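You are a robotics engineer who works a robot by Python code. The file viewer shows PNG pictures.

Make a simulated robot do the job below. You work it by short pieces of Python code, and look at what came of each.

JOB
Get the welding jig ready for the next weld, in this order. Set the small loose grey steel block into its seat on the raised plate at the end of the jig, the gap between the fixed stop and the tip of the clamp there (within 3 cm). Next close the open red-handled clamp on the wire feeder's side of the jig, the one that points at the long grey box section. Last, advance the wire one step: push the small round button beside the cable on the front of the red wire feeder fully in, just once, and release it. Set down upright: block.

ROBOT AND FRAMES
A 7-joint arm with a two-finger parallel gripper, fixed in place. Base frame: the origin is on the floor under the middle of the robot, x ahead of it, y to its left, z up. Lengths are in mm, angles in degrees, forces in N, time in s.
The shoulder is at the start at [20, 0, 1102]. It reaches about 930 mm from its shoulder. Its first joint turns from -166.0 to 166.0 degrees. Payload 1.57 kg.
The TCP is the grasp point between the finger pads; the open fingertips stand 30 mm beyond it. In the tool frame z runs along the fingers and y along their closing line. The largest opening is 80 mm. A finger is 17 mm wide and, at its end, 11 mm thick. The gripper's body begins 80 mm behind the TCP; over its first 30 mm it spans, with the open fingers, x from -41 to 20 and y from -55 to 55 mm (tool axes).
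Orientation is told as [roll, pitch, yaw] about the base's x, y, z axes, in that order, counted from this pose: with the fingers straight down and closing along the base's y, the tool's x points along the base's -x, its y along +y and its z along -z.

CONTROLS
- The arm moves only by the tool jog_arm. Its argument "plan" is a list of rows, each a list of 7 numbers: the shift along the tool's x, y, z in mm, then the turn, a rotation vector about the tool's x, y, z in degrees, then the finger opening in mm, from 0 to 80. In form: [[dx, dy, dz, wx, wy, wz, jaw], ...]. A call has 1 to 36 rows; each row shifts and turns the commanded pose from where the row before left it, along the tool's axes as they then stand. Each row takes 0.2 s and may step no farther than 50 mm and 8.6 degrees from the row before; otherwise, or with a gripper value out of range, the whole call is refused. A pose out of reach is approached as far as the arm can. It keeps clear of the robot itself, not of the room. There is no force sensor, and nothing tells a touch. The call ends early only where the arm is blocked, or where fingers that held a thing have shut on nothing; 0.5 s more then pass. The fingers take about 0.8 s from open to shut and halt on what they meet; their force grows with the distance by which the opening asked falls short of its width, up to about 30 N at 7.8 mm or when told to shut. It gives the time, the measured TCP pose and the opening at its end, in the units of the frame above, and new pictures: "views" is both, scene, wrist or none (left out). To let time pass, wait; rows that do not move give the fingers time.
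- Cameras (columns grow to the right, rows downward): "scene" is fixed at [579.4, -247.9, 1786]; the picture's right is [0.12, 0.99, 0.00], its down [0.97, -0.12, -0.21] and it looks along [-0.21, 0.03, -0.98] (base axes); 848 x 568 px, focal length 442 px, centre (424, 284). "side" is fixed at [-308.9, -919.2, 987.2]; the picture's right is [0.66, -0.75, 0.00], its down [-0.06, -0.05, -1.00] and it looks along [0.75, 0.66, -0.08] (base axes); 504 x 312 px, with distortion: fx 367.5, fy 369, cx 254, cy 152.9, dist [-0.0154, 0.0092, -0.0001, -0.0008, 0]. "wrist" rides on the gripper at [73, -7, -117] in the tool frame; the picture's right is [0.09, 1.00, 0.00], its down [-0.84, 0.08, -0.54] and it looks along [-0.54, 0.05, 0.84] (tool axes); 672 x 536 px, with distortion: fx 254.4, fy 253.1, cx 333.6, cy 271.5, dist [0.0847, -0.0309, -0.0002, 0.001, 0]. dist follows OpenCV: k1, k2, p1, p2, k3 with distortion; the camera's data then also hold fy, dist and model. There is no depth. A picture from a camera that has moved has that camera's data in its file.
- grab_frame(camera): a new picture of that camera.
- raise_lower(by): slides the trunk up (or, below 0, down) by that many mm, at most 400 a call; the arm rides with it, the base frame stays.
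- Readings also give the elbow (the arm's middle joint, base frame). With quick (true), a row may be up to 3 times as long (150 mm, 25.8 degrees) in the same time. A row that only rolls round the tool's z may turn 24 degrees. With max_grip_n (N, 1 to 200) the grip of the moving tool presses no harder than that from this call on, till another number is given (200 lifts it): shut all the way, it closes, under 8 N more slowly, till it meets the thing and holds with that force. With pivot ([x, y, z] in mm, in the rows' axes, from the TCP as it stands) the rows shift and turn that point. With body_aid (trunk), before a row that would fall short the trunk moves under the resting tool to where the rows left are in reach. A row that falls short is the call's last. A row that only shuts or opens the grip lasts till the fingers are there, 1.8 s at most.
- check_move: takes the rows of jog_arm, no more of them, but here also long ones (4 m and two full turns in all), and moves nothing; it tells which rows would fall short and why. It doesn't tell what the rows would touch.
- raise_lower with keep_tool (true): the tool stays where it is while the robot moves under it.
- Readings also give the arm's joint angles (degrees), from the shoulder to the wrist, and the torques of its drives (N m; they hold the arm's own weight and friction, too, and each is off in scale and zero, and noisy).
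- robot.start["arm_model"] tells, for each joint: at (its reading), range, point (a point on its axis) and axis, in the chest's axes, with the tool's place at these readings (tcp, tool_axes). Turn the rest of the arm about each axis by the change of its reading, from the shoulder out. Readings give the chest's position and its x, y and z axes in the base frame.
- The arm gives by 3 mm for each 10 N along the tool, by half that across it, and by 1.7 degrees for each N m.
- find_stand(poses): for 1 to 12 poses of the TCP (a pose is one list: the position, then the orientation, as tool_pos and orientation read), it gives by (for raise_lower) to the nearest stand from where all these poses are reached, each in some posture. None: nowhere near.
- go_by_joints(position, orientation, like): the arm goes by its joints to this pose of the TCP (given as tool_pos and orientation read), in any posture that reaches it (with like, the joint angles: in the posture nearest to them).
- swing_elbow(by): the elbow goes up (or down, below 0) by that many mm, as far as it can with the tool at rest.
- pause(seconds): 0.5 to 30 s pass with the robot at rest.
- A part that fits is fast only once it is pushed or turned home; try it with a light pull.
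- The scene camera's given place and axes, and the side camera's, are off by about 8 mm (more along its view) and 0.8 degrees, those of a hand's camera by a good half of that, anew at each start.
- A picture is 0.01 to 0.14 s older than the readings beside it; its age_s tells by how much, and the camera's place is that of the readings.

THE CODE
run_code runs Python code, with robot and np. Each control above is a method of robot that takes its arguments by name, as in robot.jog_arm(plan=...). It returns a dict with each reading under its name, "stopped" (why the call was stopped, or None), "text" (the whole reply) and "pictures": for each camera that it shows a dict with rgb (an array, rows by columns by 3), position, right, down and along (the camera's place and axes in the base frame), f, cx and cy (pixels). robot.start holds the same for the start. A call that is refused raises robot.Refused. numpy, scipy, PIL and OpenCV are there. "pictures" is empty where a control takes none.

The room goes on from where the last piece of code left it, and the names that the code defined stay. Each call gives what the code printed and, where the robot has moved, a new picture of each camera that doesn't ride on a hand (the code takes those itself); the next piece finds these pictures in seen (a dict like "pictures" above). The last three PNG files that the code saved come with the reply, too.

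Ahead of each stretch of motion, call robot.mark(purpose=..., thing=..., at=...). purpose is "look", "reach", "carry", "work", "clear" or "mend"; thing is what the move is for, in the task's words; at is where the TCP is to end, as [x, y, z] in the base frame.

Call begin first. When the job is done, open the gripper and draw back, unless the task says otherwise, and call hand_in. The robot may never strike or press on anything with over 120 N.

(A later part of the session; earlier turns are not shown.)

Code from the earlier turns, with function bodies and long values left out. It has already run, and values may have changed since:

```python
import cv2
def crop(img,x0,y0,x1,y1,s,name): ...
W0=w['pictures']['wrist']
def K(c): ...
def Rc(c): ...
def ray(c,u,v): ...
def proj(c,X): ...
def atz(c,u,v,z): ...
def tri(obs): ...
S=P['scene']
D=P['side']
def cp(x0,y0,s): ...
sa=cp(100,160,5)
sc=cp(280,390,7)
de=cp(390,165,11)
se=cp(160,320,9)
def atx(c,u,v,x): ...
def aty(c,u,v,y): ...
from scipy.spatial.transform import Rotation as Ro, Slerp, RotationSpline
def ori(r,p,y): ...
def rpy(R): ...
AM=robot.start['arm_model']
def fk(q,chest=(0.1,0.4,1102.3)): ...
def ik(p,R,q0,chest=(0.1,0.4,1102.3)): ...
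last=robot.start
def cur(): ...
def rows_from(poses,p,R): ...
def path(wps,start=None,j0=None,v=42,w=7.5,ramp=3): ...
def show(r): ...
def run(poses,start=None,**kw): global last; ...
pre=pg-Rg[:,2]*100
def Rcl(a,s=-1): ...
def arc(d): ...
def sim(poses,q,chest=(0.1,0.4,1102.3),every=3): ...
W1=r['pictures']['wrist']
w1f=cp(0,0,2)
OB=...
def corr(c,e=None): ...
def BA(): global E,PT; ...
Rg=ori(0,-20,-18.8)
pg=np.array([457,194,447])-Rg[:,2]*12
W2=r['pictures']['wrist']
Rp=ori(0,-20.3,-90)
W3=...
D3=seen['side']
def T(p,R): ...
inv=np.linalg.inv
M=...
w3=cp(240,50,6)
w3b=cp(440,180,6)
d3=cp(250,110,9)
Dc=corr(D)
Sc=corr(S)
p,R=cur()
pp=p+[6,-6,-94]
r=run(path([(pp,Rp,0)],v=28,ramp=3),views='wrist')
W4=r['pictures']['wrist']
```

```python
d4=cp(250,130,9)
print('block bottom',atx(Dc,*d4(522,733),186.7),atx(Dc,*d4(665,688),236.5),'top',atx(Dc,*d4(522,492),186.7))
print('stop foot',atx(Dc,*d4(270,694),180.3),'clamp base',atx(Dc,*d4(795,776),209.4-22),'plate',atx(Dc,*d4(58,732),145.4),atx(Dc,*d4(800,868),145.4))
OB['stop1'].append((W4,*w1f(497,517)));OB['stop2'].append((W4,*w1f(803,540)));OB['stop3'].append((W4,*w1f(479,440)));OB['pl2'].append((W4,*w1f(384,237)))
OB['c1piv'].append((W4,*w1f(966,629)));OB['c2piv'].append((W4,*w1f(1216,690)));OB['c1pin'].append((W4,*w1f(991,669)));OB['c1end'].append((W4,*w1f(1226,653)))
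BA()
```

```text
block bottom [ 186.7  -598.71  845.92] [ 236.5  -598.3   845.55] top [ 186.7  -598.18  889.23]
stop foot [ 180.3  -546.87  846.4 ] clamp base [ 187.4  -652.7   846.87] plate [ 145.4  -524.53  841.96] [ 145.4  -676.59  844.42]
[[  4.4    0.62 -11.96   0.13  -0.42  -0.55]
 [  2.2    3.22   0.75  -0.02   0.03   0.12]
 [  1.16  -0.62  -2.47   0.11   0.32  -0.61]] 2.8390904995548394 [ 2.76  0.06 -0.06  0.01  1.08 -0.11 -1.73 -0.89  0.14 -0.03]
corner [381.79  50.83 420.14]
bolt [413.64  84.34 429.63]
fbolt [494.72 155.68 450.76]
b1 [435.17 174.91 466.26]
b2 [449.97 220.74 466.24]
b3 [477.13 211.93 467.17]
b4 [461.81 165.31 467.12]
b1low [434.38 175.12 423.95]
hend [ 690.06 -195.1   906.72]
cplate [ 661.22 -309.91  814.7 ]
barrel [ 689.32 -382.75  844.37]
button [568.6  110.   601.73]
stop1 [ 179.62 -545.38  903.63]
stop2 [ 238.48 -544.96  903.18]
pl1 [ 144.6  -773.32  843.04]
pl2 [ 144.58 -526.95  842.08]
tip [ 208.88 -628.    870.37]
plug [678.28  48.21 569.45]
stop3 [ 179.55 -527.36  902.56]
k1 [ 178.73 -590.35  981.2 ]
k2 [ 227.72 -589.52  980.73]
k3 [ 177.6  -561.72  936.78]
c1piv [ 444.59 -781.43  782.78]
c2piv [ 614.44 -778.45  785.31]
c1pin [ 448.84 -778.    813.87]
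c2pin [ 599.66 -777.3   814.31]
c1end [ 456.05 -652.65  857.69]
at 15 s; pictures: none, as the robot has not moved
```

```python
OB['c2pin'].append(OB['c2piv'].pop())
p,R=cur()
h0=np.array([685,-213,889.])
up=p+[6,22,105]
C=path([(up,R,76),([330,-440,990],Slerp([0,1],Ro.from_matrix([R,Rcl(44)]))(0.35).as_matrix(),70),(h0-[120,0,0],Rcl(44),60)],j0=76)
rel=[(p,R,76)]
c=robot.check_move(plan=rows_from(rel+C,p,R))['text'];print(len(C),c)
if 'every row' in c:
    robot.mark(purpose='clear',thing='small loose grey steel block',at=p.tolist())
    r=run(rel)
    robot.mark(purpose='reach',thing='open red-handled clamp',at=h0.tolist())
    r=run(C,views='wrist')
    W5=r['pictures']['wrist'];W5['id']=2;W5['tool']=cur();crop(W5['rgb'],0,0,672,536,2,'w.png')
```

```text
24 every row is in reach
{'stopped': None, 'time_s': 16.0, 'tool_pos': [212.2, -579.4, 879.6], 'orientation': [0.1, -20.5, -90.0], 'finger_gap': 75.7, 'joint angles': [52.9, 49.4, -23.4, 91.9, 23.8, 23.7, 3.9], 'joint torques': [0.2, -17.45, -2.41, -5.9, 0.02, -0.28, -0.15], 'elbow': [186.1, -244.1, 1314.3], 'chest position': [0.1, 0.4, 1102.5]}
{'stopped': None, 'time_s': 21.2, 'tool_pos': [566.8, -215.2, 894.6], 'orientation': [-90.4, -43.9, 90.0], 'finger_gap': 60.9, 'joint angles': [37.4, 63.9, 4.0, 113.9, -35.4, -86.3, -47.5], 'joint torques': [0.22, -16.94, 0.86, -1.94, 0.11, -1.06, -0.21], 'elbow': [288.3, -201.8, 1226.5], 'chest position': [0.1, 0.4, 1102.4]}
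at 21 s; pictures: scene, side, w.png
```

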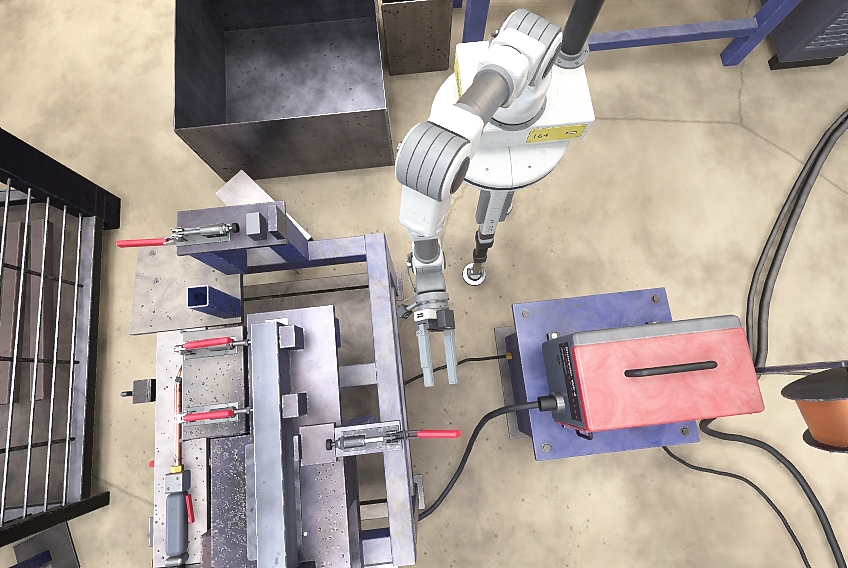

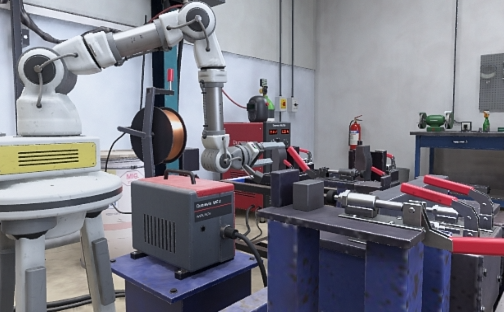

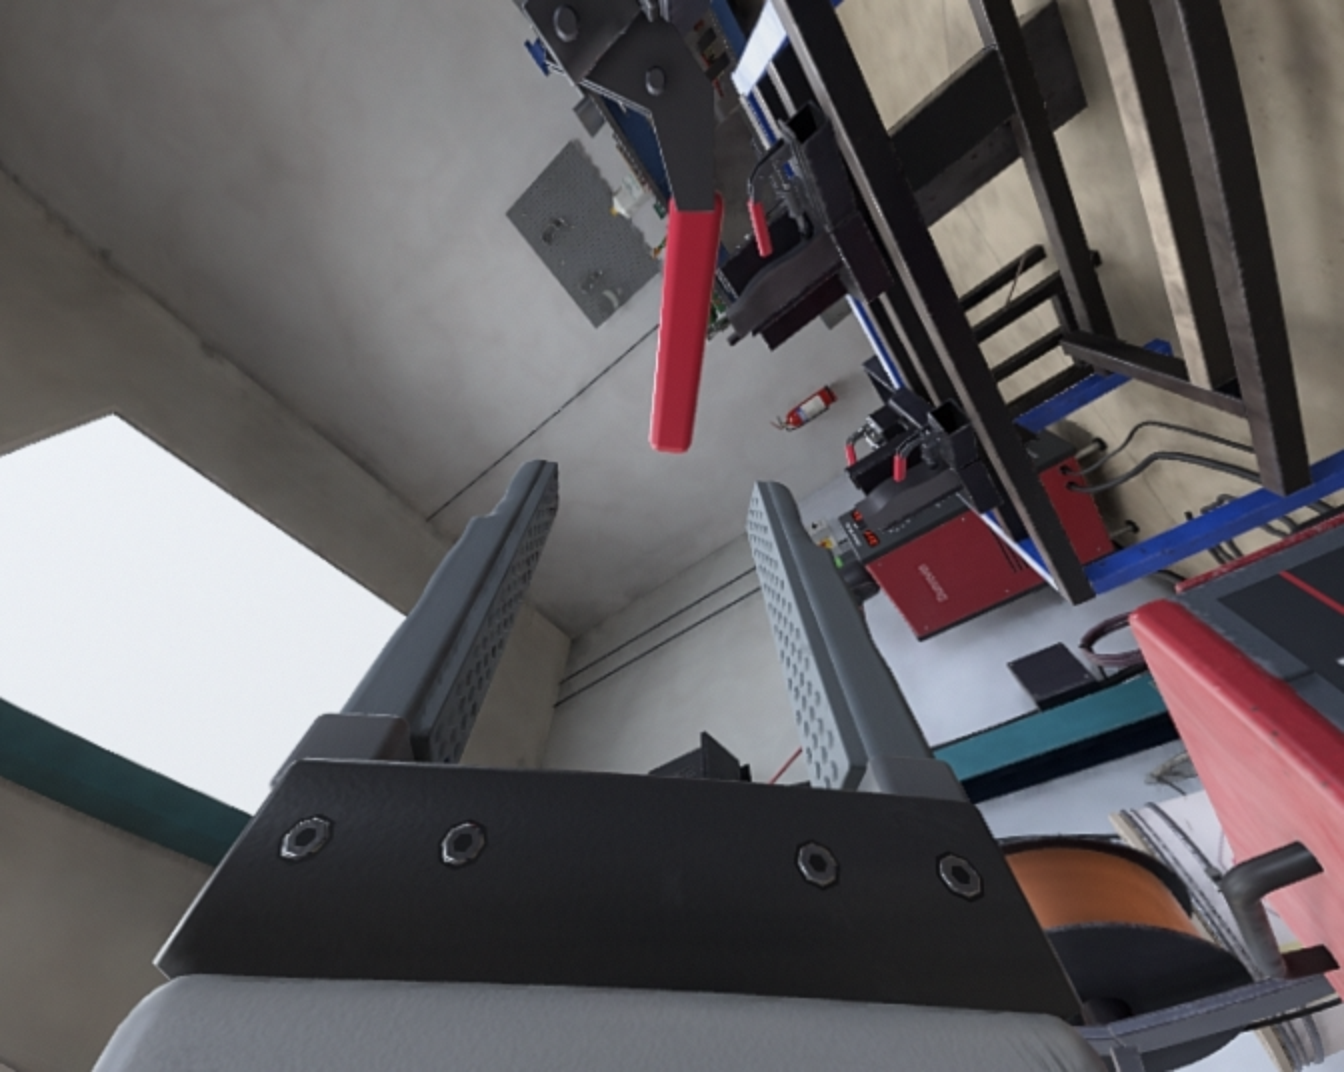

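```python
S5=seen['scene'];D5=seen['side']
BA()
crop(W5['rgb'],240,0,420,240,5,'a.png')
crop(S5['rgb'],400,340,480,450,10,'b.png')
Wc=corr(W5);Sc=corr(S);Dc=corr(D)
for n,px,x in(('piv',(565,22),675),('pin',(655,80),678),('s1',(670,210),683),('s2',(718,209),683),('e1',(650,448),683),('e2',(688,452),683)):
    print(n,atx(Wc,*w1f(*px),x))
p,R=cur()
for y in(-35.5,35.5):print((proj(Sc,p+R@[0,y,30])+.5-[400,340])*10)
print(atz(Sc,*sc(343,380),844),atz(Sc,*sc(595,355),844),atz(Sc,*sc(790,325),844),atz(Sc,*sc(1245,305),906.7))
```

```text
[[  4.33   1.54 -12.34   0.16  -0.42  -0.54]
 [  1.65   3.3   -0.49  -0.03   0.09   0.2 ]
 [  1.25  -0.7   -2.34   0.1    0.32  -0.64]] 0.6701368043997274 [ 2.62  0.06 -0.14  0.04  1.06 -0.22 -1.75 -1.    0.1  -0.04]
corner [381.97  50.85 420.04]
bolt [413.82  84.35 429.5 ]
fbolt [494.97 155.71 450.56]
b1 [435.35 174.94 466.09]
b2 [450.18 220.79 466.01]
b3 [477.36 211.98 466.95]
b4 [462.02 165.34 466.94]
b1low [434.51 175.16 423.85]
hend [ 690.68 -195.35  906.23]
cplate [ 661.78 -310.2   814.16]
barrel [ 689.91 -383.11  843.84]
button [569.01 109.97 601.49]
stop1 [ 179.7  -545.53  903.45]
stop2 [ 238.64 -545.17  902.92]
pl1 [ 144.42 -773.82  842.45]
pl2 [ 144.56 -527.16  841.77]
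tip [ 208.89 -628.36  869.94]
plug [678.71  48.24 568.92]
stop3 [ 179.6  -527.55  902.33]
k1 [ 178.83 -590.62  981.  ]
k2 [ 227.89 -589.86  980.46]
k3 [ 177.68 -561.91  936.56]
c1piv [ 445.35 -782.21  782.04]
c2piv [ 597.19 -782.53  783.  ]
c1pin [ 449.7  -778.83  813.06]
c2pin [ 600.83 -778.36  813.4 ]
c1end [ 456.66 -653.02  857.27]
piv [ 675.   -331.26  843.64]
pin [ 678.   -304.26  829.6 ]
s1 [ 683.   -273.81  846.97]
s2 [ 683.   -262.84  832.52]
e1 [ 683.   -204.78  912.92]
e2 [ 683.   -191.71  899.47]
[[296.88 465.67]]
[[534.19 437.82]]
[ 689.74 -457.68  844.  ] [ 690.79 -383.67  844.  ] [ 688.64 -325.99  844.  ] [ 690.07 -195.83  906.7 ]
at 21 s; pictures: a.png, b.png
```

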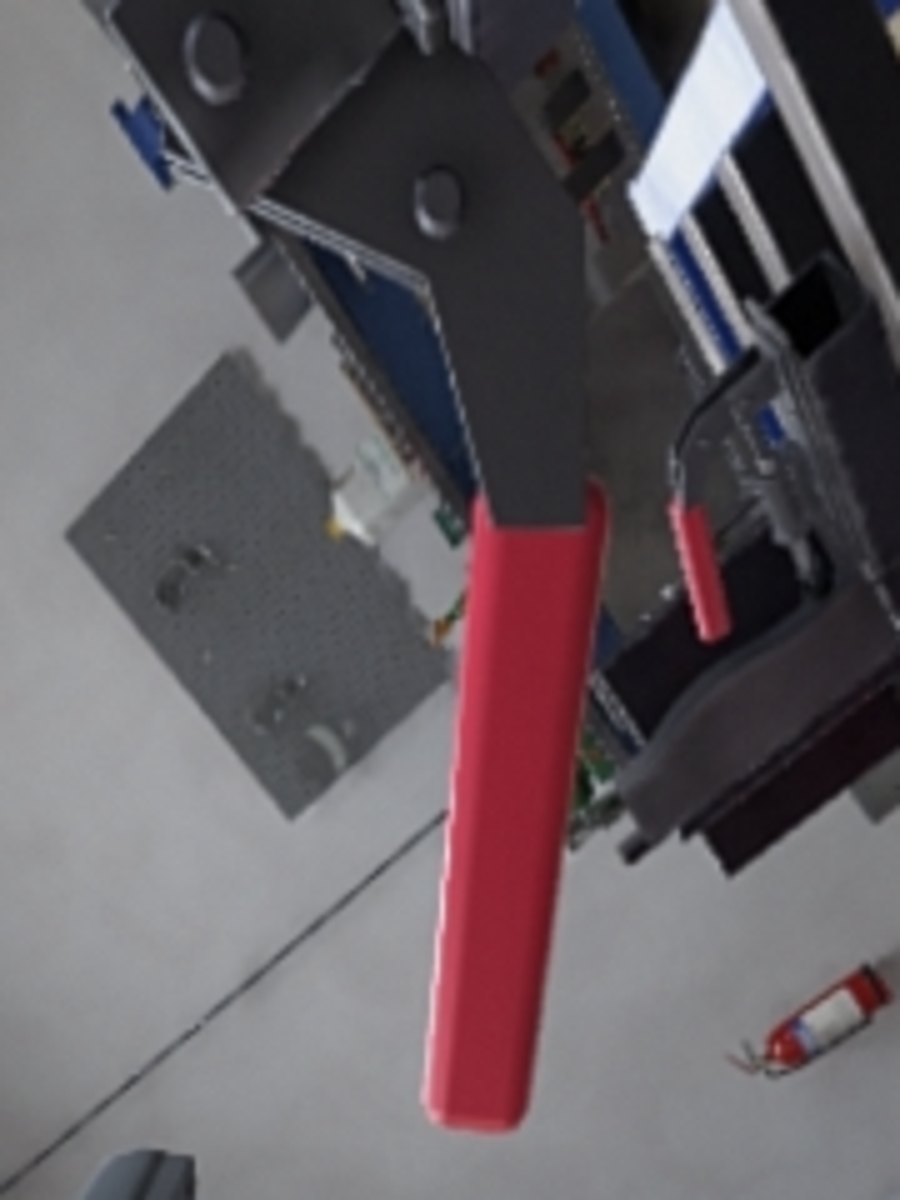

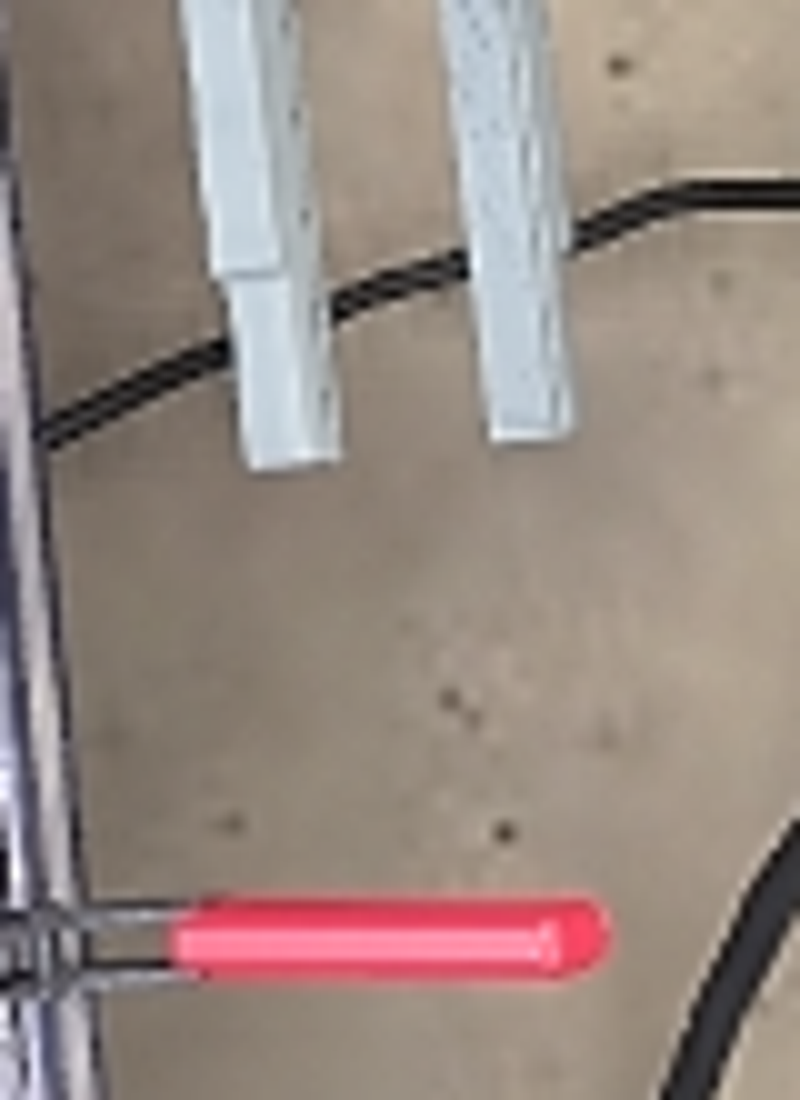

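```python
piv=np.array([686,-331.3,843.6]);h0=np.array([686,-214.2,891.])
robot.mark(purpose='reach',thing='open red-handled clamp',at=h0.tolist())
r=run(path([(h0,Rcl(43.5),50)],j0=60,v=36,ramp=2)+[(h0,Rcl(43.5),0)],views='wrist')
W6=r['pictures']['wrist'];W6['id']=2;W6['tool']=cur();crop(W6['rgb'],0,0,672,536,2,'w.png')
```

```text
{'stopped': None, 'time_s': 23.5, 'tool_pos': [683.3, -213.6, 886.9], 'orientation': [-89.8, -43.9, 90.0], 'finger_gap': 20.9, 'joint angles': [31.9, 69.2, 7.8, 92.7, -30.9, -70.6, -43.2], 'joint torques': [0.95, -20.16, 1.33, -5.05, 0.33, -1.33, -0.3], 'elbow': [319.8, -179.2, 1192.3], 'chest position': [0.2, 0.4, 1101.8]}
at 24 s; pictures: scene, side, w.png
```

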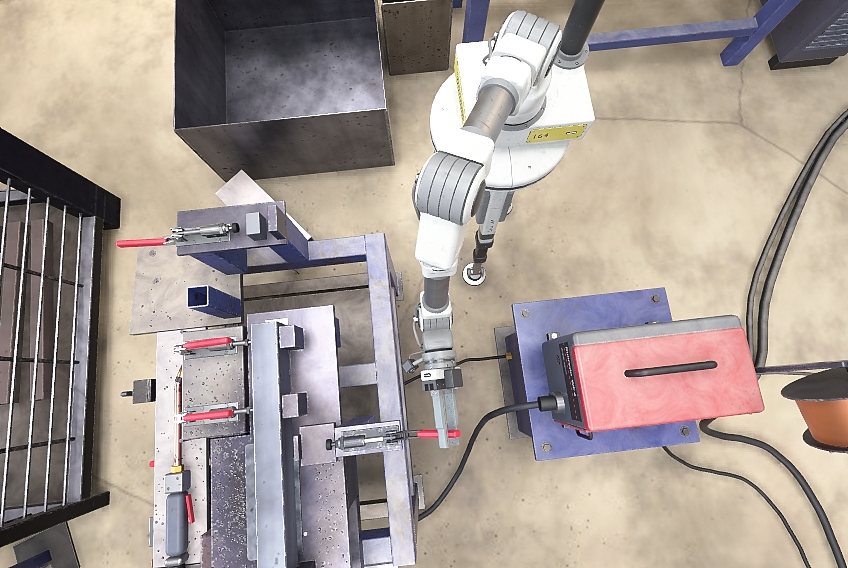

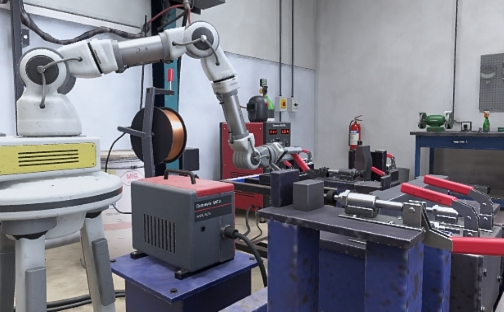

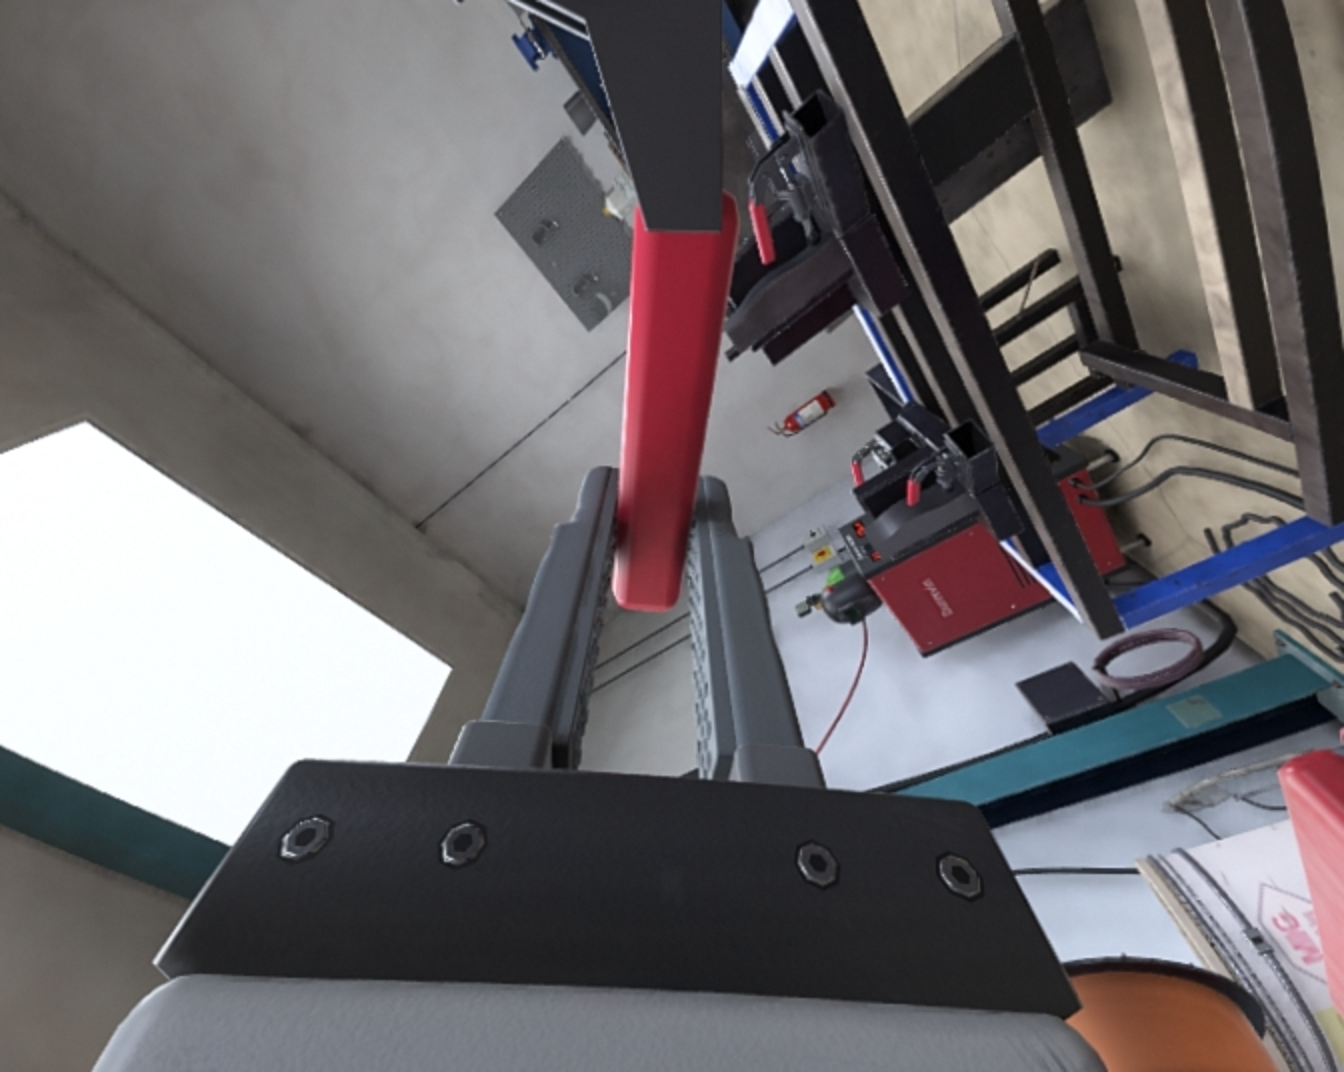

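```python
M2=M.copy()
relm=(np.array([212.2,-579.4,879.6]),ori(0.1,-20.5,-90.0))
for a,b,m in((W3['tool'],(pp,Rp),relm),(relm,(np.array([565,-213,889.]),Rcl(44)),W5['tool']),(W5['tool'],(h0,Rcl(43.5)),W6['tool'])):
    M2=M2@inv(T(*a))@T(*b);print('chain',M2[:3,3],rpy(M2[:3,:3]),'meas',m[0],rpy(m[1]))
Wc=corr(W6);Wd=corr(W5);w5=cp(240,0,5)
for n,px,p5,x in(('s1',(647,229),(494,528),682),('s2',(722,230),(584,525),682),('e1',(613,602),(423,1118),685),('e2',(679,608),(526,1126),685)):
    print(n,atx(Wc,*w1f(*px),x),atx(Wd,*w5(*p5),x),tri([(Wc,*w1f(*px)),(Wd,*w5(*p5))]))
def arcposes(p,R,deg,step=7,ramp=3,j=0):
    n=1
    while True:
        sp=np.array([min(1,(i+1)/(ramp+1),(n-i)/(ramp+1)) for i in range(n)])
        if sp.sum()*step>=abs(deg):break
        n+=1
    out=[]
    for d in np.cumsum(sp)/sp.sum()*deg:
        Q=Ro.from_euler('x',d,degrees=True).as_matrix();out.append((piv+Q@(p-piv),Q@R,j))
    return out
A=arcposes(*cur(),130);print(len(A),robot.check_move(plan=rows_from(A,*cur()))['text'])
print('box top',tri([(corr(W3),*w1f(1172,298)),(corr(W4),*w1f(1312,415))]),tri([(corr(W3),*w1f(1258,203)),(Sc,294,326)]))
```

```text
chain [ 212.69 -579.64  881.46] [  0.27 -20.26 -90.19] meas [ 212.2 -579.4  879.6] [  0.1 -20.5 -90. ]
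chain [ 566.29 -214.08  893.37] [-90.22 -44.24  90.02] meas [ 566.8 -215.2  894.6] [-90.4 -43.9  90. ]
chain [ 685.48 -212.75  889.51] [-89.82 -43.84  90.02] meas [ 683.3 -213.6  886.9] [-89.8 -43.9  90. ]
s1 [ 682.   -271.06  844.46] [ 682.   -271.75  844.93] (array([ 693. , -271.4,  844.9]), [0.3, 0.3])
s2 [ 682.   -262.08  833.26] [ 682.   -263.66  834.05] (array([ 638.5, -265.4,  835.8]), [0.4, 0.4])
e1 [ 685.   -203.89  912.75] [ 685.   -204.77  913.54] (array([ 685.2, -204.3,  913.2]), [0.6, 0.6])
e2 [ 685.   -189.76  898.45] [ 685.   -190.97  898.48] (array([ 682.9, -191.4,  897.7]), [0.4, 0.4])
22 every row is in reach
box top (array([ 425. , -563.8,  815.6]), [0.2, 0.2]) (array([ 433.9, -527.4,  806.8]), [0.0, 0.0])
at 24 s; pictures: scene, side
```

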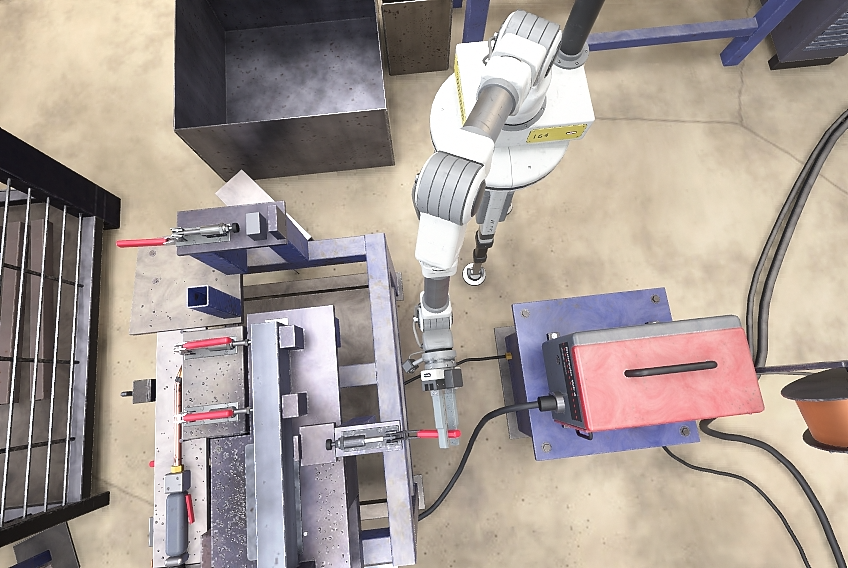

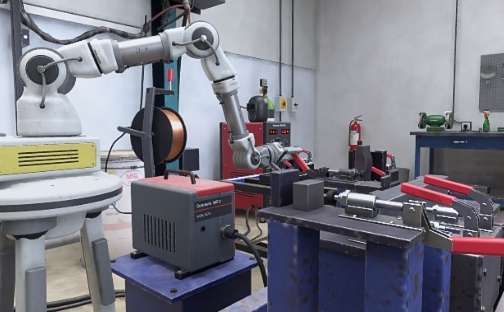

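```python
CMD=(M2[:3,3].copy(),M2[:3,:3].copy())
def go(poses,**kw):
    global CMD
    r=run(poses,start=CMD,**kw);CMD=(np.array(poses[-1][0]),poses[-1][1]);print('cmd',CMD[0],rpy(CMD[1]))
    if r['stopped']:CMD=cur()
    return r
def wr(r,name='w.png'):
    W=r['pictures']['wrist'];W['id']=2;W['tool']=cur();crop(W['rgb'],0,0,672,536,2,name);return W
A=arcposes(*CMD,124)
robot.mark(purpose='work',thing='open red-handled clamp',at=A[-1][0].tolist())
r=go(A,views='both');W7=wr(r)
crop(r['pictures']['scene']['rgb'],270,380,440,480,7,'a.png')
D7=robot.grab_frame(camera='side')['pictures']['side'];crop(D7['rgb'],290,130,410,210,10,'c.png')
```

```text
{'stopped': None, 'time_s': 28.2, 'tool_pos': [684.0, -433.0, 912.9], 'orientation': [89.9, -12.4, -89.5], 'finger_gap': 20.6, 'joint angles': [57.4, 81.7, 26.4, 58.0, -73.8, -48.9, 103.9], 'joint torques': [1.32, -30.1, 6.28, -11.87, 2.31, -2.24, 0.19], 'elbow': [227.7, -294.2, 1125.4], 'chest position': [0.3, 0.4, 1101.8]}
cmd [ 685.48 -435.65  916.21] [ 90.2  -12.16 -90.02]
at 28 s; pictures: scene, side, w.png, a.png, c.png
```

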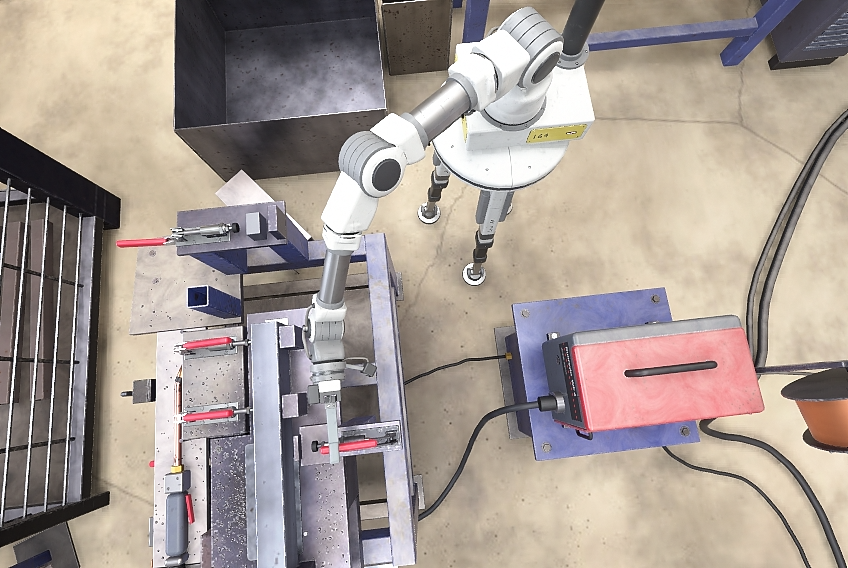

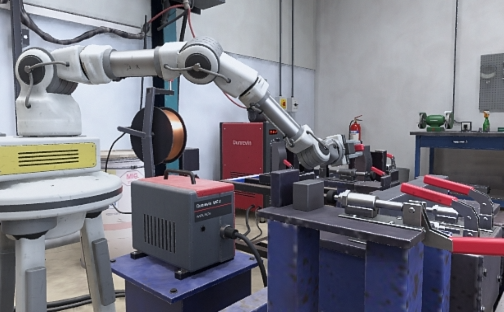

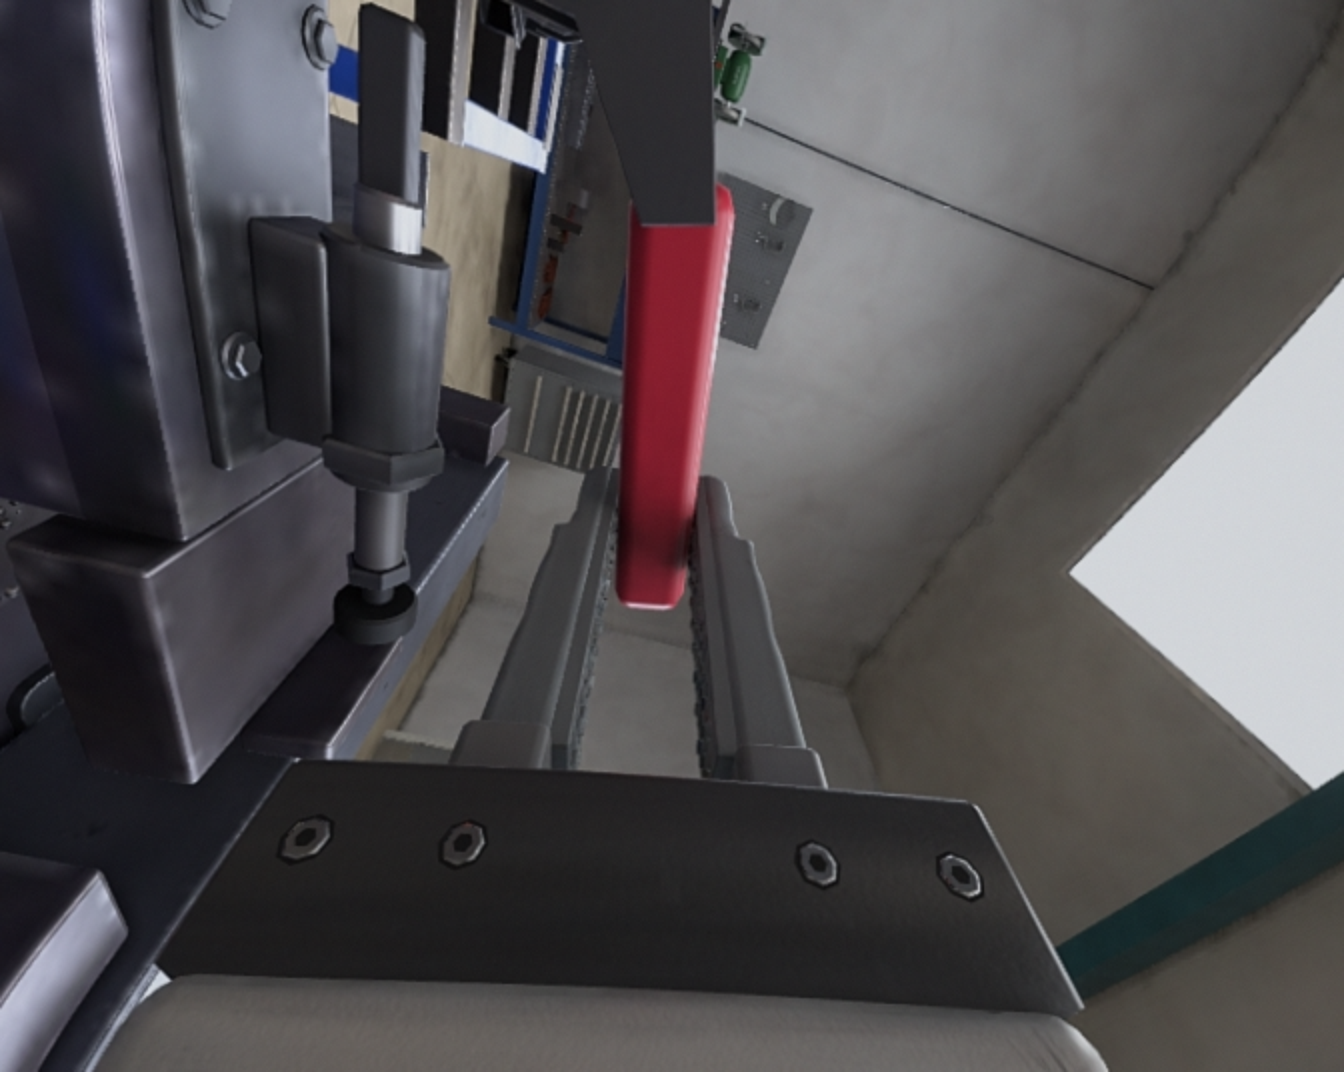

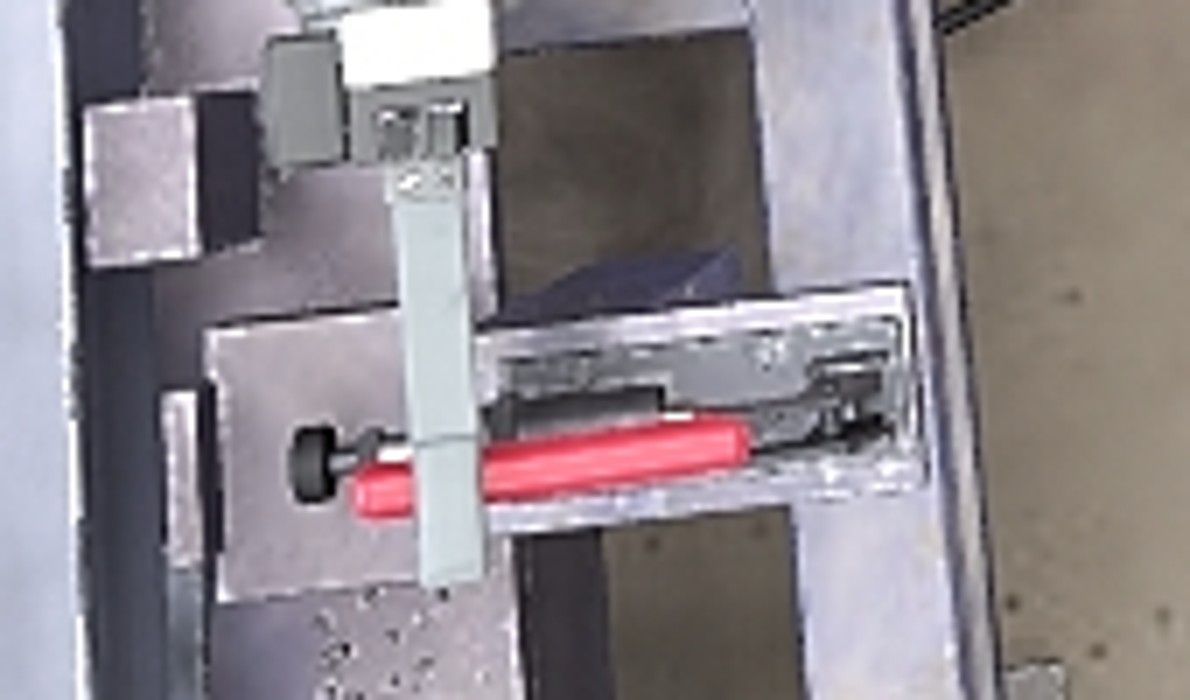

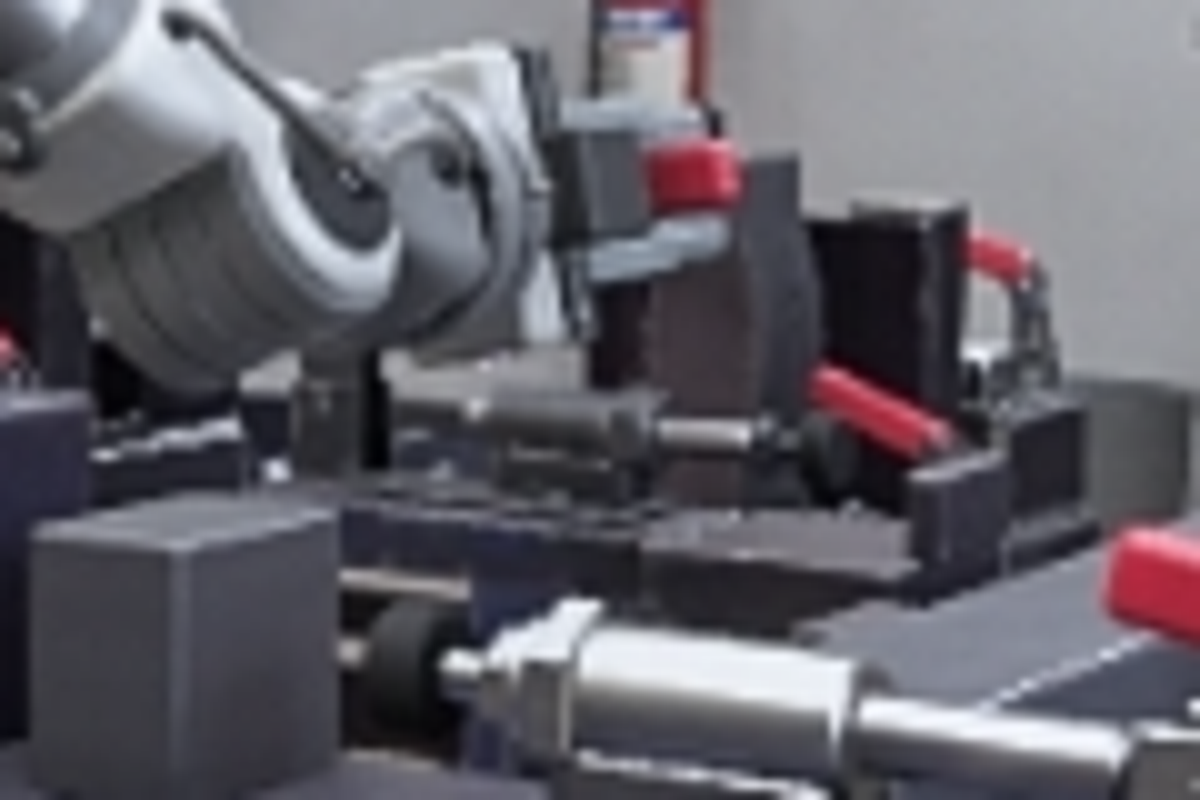

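```python
def axes(q):
    R=np.eye(3);out=[]
    for i in range(7):
        a=np.array(AM['axis'][i]);a=a/np.linalg.norm(a);out.append(R@a);R=R@Ro.from_rotvec(a*np.radians(q[i]-AM['at'][i])).as_matrix()
    return np.array(out)
def Jp(q,X,n=7):
    p,R,pts=fk(q);ax=axes(q);return np.array([np.cross(ax[i],X-pts[i])/1000 if i<n else np.zeros(3) for i in range(7)])
def reg(q):
    p,R,pts=fk(q);return np.stack([Jp(q,pts[3],3)[:,2],Jp(q,pts[5],5)[:,2],Jp(q,p-R[:,2]*120)[:,2],Jp(q,pts[4],4)[:,2]],1)
free=[([-13.7,19.4,1.7,87.3,-0.6,73.3,15.5],[0.03,-13.04,-0.01,-7.0,0.04,0.09,-0.11]),
([-50.2,86.6,-16.9,94.3,11.4,-8.1,58.0],[0.55,-17.47,-2.3,-0.98,0.0,-0.22,-0.17]),
([52.9,49.4,-23.4,91.9,23.8,23.7,3.9],[0.2,-17.45,-2.41,-5.9,0.02,-0.28,-0.15]),
([37.4,63.9,4.0,113.9,-35.4,-86.3,-47.5],[0.22,-16.94,0.86,-1.94,0.11,-1.06,-0.21])]
Am=np.vstack([reg(q) for q,t in free]);bm=np.concatenate([t for q,t in free]);gm=np.linalg.lstsq(Am,bm,rcond=None)[0];print(gm,(Am@gm-bm).reshape(-1,7))
def force(r):
    q=r['joint angles'];d=np.array(r['joint torques'])-reg(q)@gm;J=Jp(q,fk(q)[0]);F=np.linalg.lstsq(J,d,rcond=None)[0];print('force by hand',F,'res',d-J@F);return F
force(last)
Wc=corr(W7)
for n,px,x in(('s1',(640,223),682),('s2',(714,223),682),('e1',(615,600),685),('e2',(682,605),685),('rod',(389,228),690),('rod2',(381,540),690)):print(n,atx(Wc,*w1f(*px),x))
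Wq=corr(W4)
print('closed c1',atx(Wq,*w1f(1037,673),449),atx(Wq,*w1f(1037,701),449),PT['c1end'],PT['c1piv'])
for a,b,x in(((115,290),(660,455),450),((365,192),(855,330),602)):
    u=atx(Dc,*de(*a),x)-atx(Dc,*de(*b),x);print(np.degrees(np.arctan2(u[2],u[1])))
```

```text
[ 5.07  2.98  7.44 28.11] [[-0.03 -0.28  0.09  0.3  -0.04 -0.09  0.11]
 [-0.55  0.43 -0.32 -0.29  0.03  0.08  0.17]
 [-0.2  -0.38 -0.16  0.57 -0.03  0.01  0.15]
 [-0.22  0.01  0.07 -0.27 -0.13  0.28  0.21]]
force by hand [ 8.5  -7.88  9.27] res [-0.23  0.04 -0.5  -0.25  0.14 -0.47  0.19]
s1 [ 682.   -364.55  885.51]
s2 [ 682.   -360.09  898.88]
e1 [ 685.   -457.49  905.6 ]
e2 [ 685.   -452.91  925.26]
rod [ 690.   -382.41  837.41]
rod2 [ 690.   -461.21  837.78]
closed c1 [ 449.   -742.73  829.97] [ 449.   -751.28  843.83] [ 456.66 -653.02  857.27] [ 445.35 -782.21  782.04]
10.713295551886832
11.002025531842847
at 28 s; pictures: none, as the robot has not moved
```

```python
piv=np.array([686,-331.0,841.5])
A=arcposes(*CMD,6,step=3,ramp=1)
A=[(a+np.array([-1,1.2,-0.8])*(i+1)/len(A),B,j) for i,(a,B,j) in enumerate(A)]
robot.mark(purpose='work',thing='open red-handled clamp',at=A[-1][0].tolist())
r=go(A,views='wrist');W8=wr(r);force(r)
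```

```text
{'stopped': None, 'time_s': 29.2, 'tool_pos': [683.5, -435.9, 908.1], 'orientation': [90.0, -7.5, -89.4], 'finger_gap': 21.8, 'joint angles': [57.1, 83.1, 26.2, 55.8, -75.0, -49.1, 110.4], 'joint torques': [5.61, -21.29, 1.98, -9.54, 2.63, 1.14, 0.62], 'elbow': [227.4, -293.0, 1113.4], 'chest position': [0.3, 1.0, 1100.8]}
cmd [ 684.48 -441.69  904.06] [ 90.2   -6.16 -90.02]
force by hand [  9.63 -14.52  -4.15] res [ 0.16  0.51  0.54 -0.17  0.48 -0.53  0.62]
at 29 s; pictures: scene, side, w.png
```

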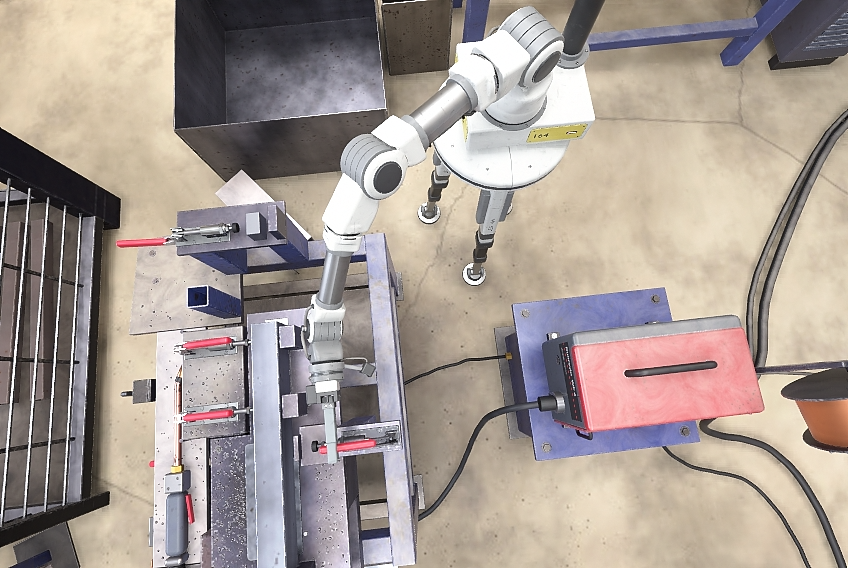

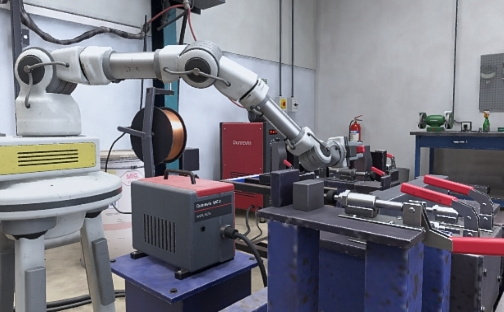

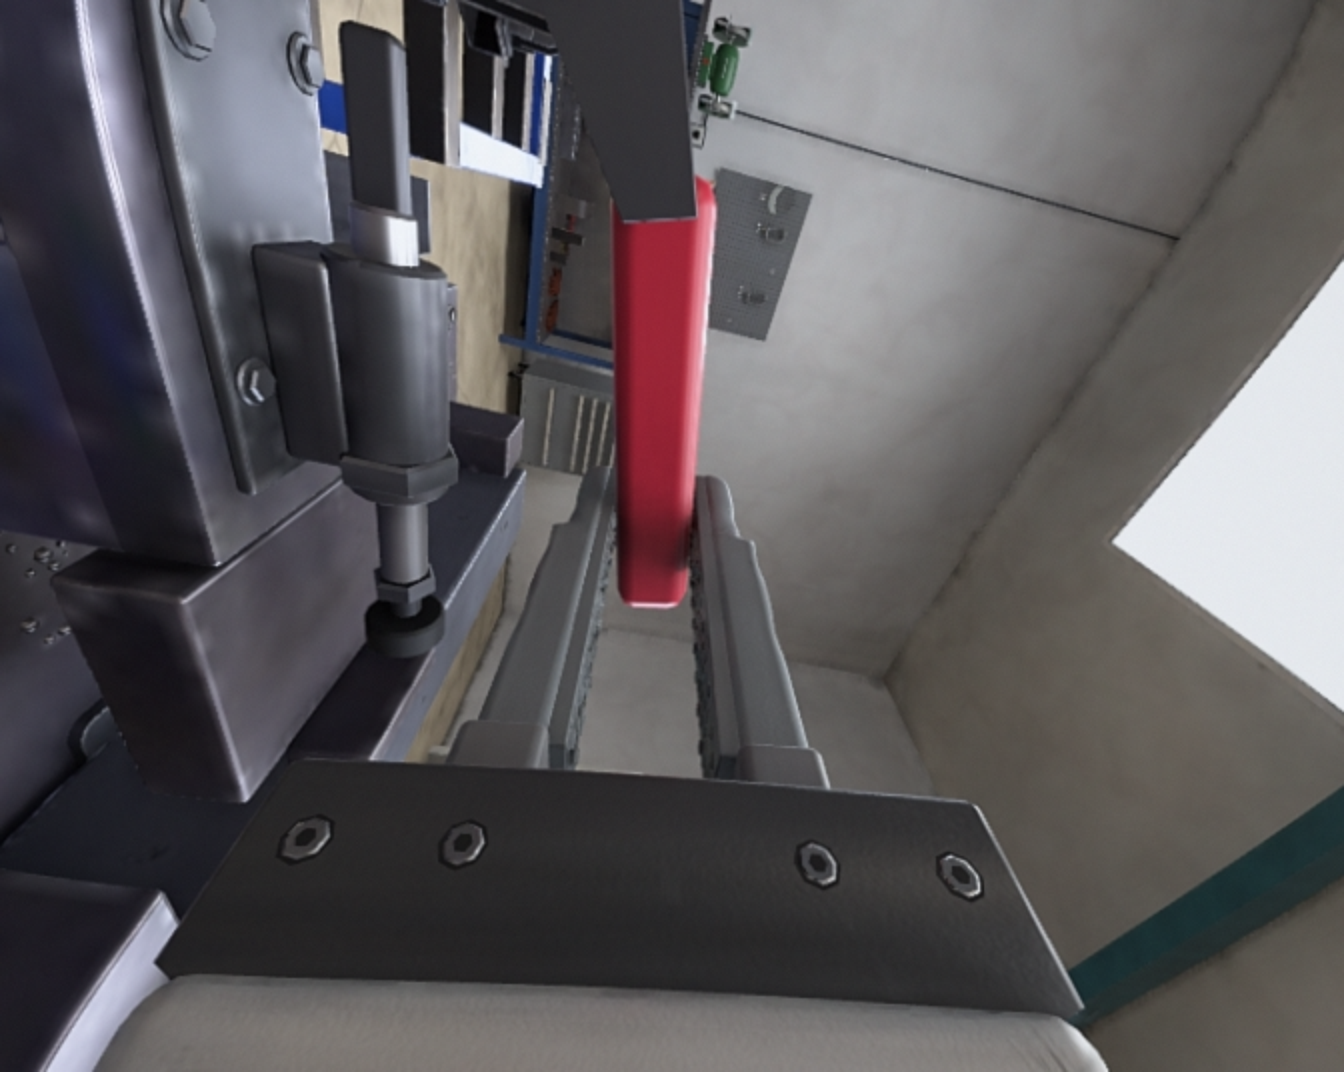

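```python
Wc=corr(W8);Q={}
for n,px,x in(('s1',(623,220),682),('s2',(696,216),682),('e1',(617,601),685),('e2',(685,603),685),('rod',(386,240),690),('rod2',(403,555),690)):Q[n]=atx(Wc,*w1f(*px),x);print(n,Q[n])
u=(Q['e1']+Q['e2']-Q['s1']-Q['s2'])/2;print('elev',np.degrees(np.arctan2(u[2],-u[1])),'end over rod',(Q['e1']+Q['e2'])[2]/2-Q['rod2'][2])
def redfit(c,box,x):
    im=c['rgb'].astype(float);x0,y0,x1,y1=box;s=im[y0:y1,x0:x1]
    m=(s[...,0]-s[...,1]>45)&(s[...,0]-s[...,2]>25)
    n,lab,st,_=cv2.connectedComponentsWithStats(m.astype(np.uint8));k=1+np.argmax(st[1:,4]);vv,uu=np.nonzero(lab==k)
    cc=corr(c);X=np.array([atx(cc,a+x0,b+y0,x)[1:] for a,b in zip(uu,vv)]);w,V=np.linalg.eigh(np.cov(X.T));d=V[:,1]
    return X.mean(0),np.degrees(np.arctan(d[1]/d[0]))
print('c1 W4',redfit(W4,(510,305,630,360),456.6),'W3',redfit(W3,(490,235,572,297),456.6),'side',redfit(D,(398,181,462,208),456.6))
print('ours',redfit(W7,(290,80,380,310),690),redfit(W8,(290,80,380,310),690))
```

```text
s1 [ 682.   -366.57  884.99]
s2 [ 682.   -362.73  898.41]
e1 [ 685.   -461.32  900.65]
e2 [ 685.   -457.34  920.79]
rod [ 690.   -382.11  837.77]
rod2 [ 690.   -462.48  837.59]
elev 11.35825731141894 end over rod 73.12510522863761
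c1 W4 (array([-692.92,  848.32]), np.float64(10.816903544760274)) W3 (array([-694.16,  848.41]), np.float64(11.476232233877365)) side (array([-703.01,  846.4 ]), np.float64(9.664093344741904))
ours (array([-397.66,  902.22]), np.float64(-13.332874765365926)) (array([-401.2 ,  899.99]), np.float64(-10.998543346692585))
at 29 s; pictures: none, as the robot has not moved
```

```python
crop(S['rgb'],540,340,580,380,22,'a.png');crop(D['rgb'],188,214,222,244,28,'b.png')
btn=np.array([569,110,601.5])
def Rb(tilt,yaw,roll):
    # fingers along +y, tilted down, yawed toward +x; roll 0: camera under, 90: camera on robot's side
    return ori(0,-90+tilt,90-yaw)@Ro.from_euler('z',roll,degrees=True).as_matrix()
print(Rb(0,0,0),Rb(0,0,90))
q0=np.array(last['joint angles'])
for tilt,yaw,roll,dz in((0,0,90,-200),(20,0,90,-100),(25,20,90,0),(0,25,90,-100),(25,0,0,-100)):
    R=Rb(tilt,yaw,roll);tc=btn-R[:,2]*30;ch=(0.1,0.4,1102+dz);print(tilt,yaw,roll,dz)
    C=path([([600,-435,912],CMD[1],48),([545,-200,850],Slerp([0,1],Ro.from_matrix([CMD[1],R]))(0.5).as_matrix(),20),(tc-[0,70,0],R,0),(tc,R,0)],start=CMD)
    sim(C,q0,chest=ch,every=5)
print('frame',tri([(corr(W0),172,296),(corr(S),392,568)]), tri([(corr(W3),*w1f(617,35)),(corr(S),*sa(1042,403))]))
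```

```text
[[ 0. -1.  0.]
 [-0.  0.  1.]
 [-1.  0. -0.]] [[-1. -0.  0.]
 [ 0.  0.  1.]
 [-0.  1. -0.]]
0 0 90 -200
0 [ 674. -442.  905.] [ 61.  60.  28.  69. -76. -43. 122.] 0.0 elb [ 193. -276. 1058.]
5 [ 567. -371.  900.] [ 71.  51.  27.  88. -90. -61. 126.] 0.0 elb [ 132. -275. 1107.]
10 [ 545. -182.  839.] [  63.   54.   28.   97. -107.  -73.  124.] 0.0 elb [ 173. -269. 1089.]
15 [561. -74. 669.] [  46.   80.   24.   73. -124.  -82.  124.] 0.0 elb [ 279. -250.  933.]
20 [569.  70. 602.] [  29.   93.   25.   58. -129.  -85.  128.] 0.0 elb [ 340. -161.  855.]
21 [569.  80. 602.] [  29.   92.   26.   59. -128.  -84.  127.] 0.0 elb [ 342. -158.  857.]
20 0 90 -100
0 [ 675. -442.  905.] [ 60.  70.  28.  66. -74. -46. 113.] 0.0 elb [ 206. -295. 1095.]
5 [ 568. -373.  900.] [ 69.  60.  24.  87. -89. -60. 115.] 0.0 elb [ 152. -299. 1156.]
10 [ 545. -185.  841.] [  59.   59.   22.   95. -109.  -65.  114.] 0.0 elb [ 200. -271. 1159.]
15 [561. -72. 677.] [  40.   82.   16.   71. -125.  -71.  119.] 0.0 elb [ 301. -226. 1020.]
20 [569.  72. 612.] [  23.   92.   16.   57. -130.  -72.  126.] 0.0 elb [ 354. -131.  954.]
21 [569.  82. 612.] [  22.   92.   17.   58. -130.  -71.  126.] 0.0 elb [ 355. -127.  955.]
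25 20 90 0
0 [ 674. -442.  906.] [ 58.  83.  26.  57. -74. -50. 110.] 0.0 elb [ 222. -299. 1117.]
5 [ 564. -355.  896.] [ 67.  70.  22.  86. -86. -60. 104.] 0.0 elb [ 168. -316. 1194.]
10 [ 546. -165.  823.] [ 56.  71.  20.  97. -97. -57.  99.] 0.0 elb [ 226. -284. 1188.]
15 [557. -49. 651.] [  38.   94.   14.   71. -110.  -58.  108.] 0.0 elb [ 308. -211. 1045.]
20 [560.  84. 614.] [  24.   98.   17.   67. -110.  -52.  111.] 0.0 elb [ 344. -136. 1017.]
0 25 90 -100
0 [ 674. -442.  906.] [ 60.  70.  28.  66. -74. -46. 113.] 0.0 elb [ 206. -295. 1095.]
5 [ 562. -350.  895.] [ 70.  60.  27.  93. -84. -61. 109.] 0.0 elb [ 144. -304. 1153.]
10 [ 546. -161.  817.] [ 62.  67.  27. 102. -95. -65. 102.] 0.0 elb [ 193. -297. 1114.]
15 [554. -51. 640.] [  46.   94.   22.   76. -109.  -72.  105.] 0.0 elb [ 275. -250.  946.]
20 [556.  83. 602.] [  35.  101.   26.   72. -109.  -68.  103.] 0.0 elb [ 315. -185.  904.]
25 0 0 -100
0 [ 674. -442.  905.] [ 60.  70.  28.  66. -74. -46. 113.] 0.0 elb [ 206. -295. 1095.]
5 [ 574. -399.  906.] [ 70.  66.  26.  82. -83. -65. 100.] 0.0 elb [ 150. -315. 1123.]
10 [ 547. -247.  867.] [  65.   69.   26.   87. -103.  -79.   75.] 0.0 elb [ 179. -309. 1103.]
15 [ 552. -126.  763.] [  51.   79.   23.   74. -122.  -81.   55.] 0.0 elb [ 256. -271. 1038.]
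20 [568. -11. 618.] [  31.   93.   18.   54. -137.  -75.   41.] 0.0 elb [ 332. -176.  953.]
24 [569.  83. 614.] [  24.   89.   21.   63. -136.  -64.   38.] 0.0 elb [ 354. -136.  975.]
frame (array([1041.9, -385.2,  535.3]), [2.5, 2.5]) (array([ 151. , -544.6,  567.7]), [0.9, 0.9])
at 29 s; pictures: a.png, b.png
```

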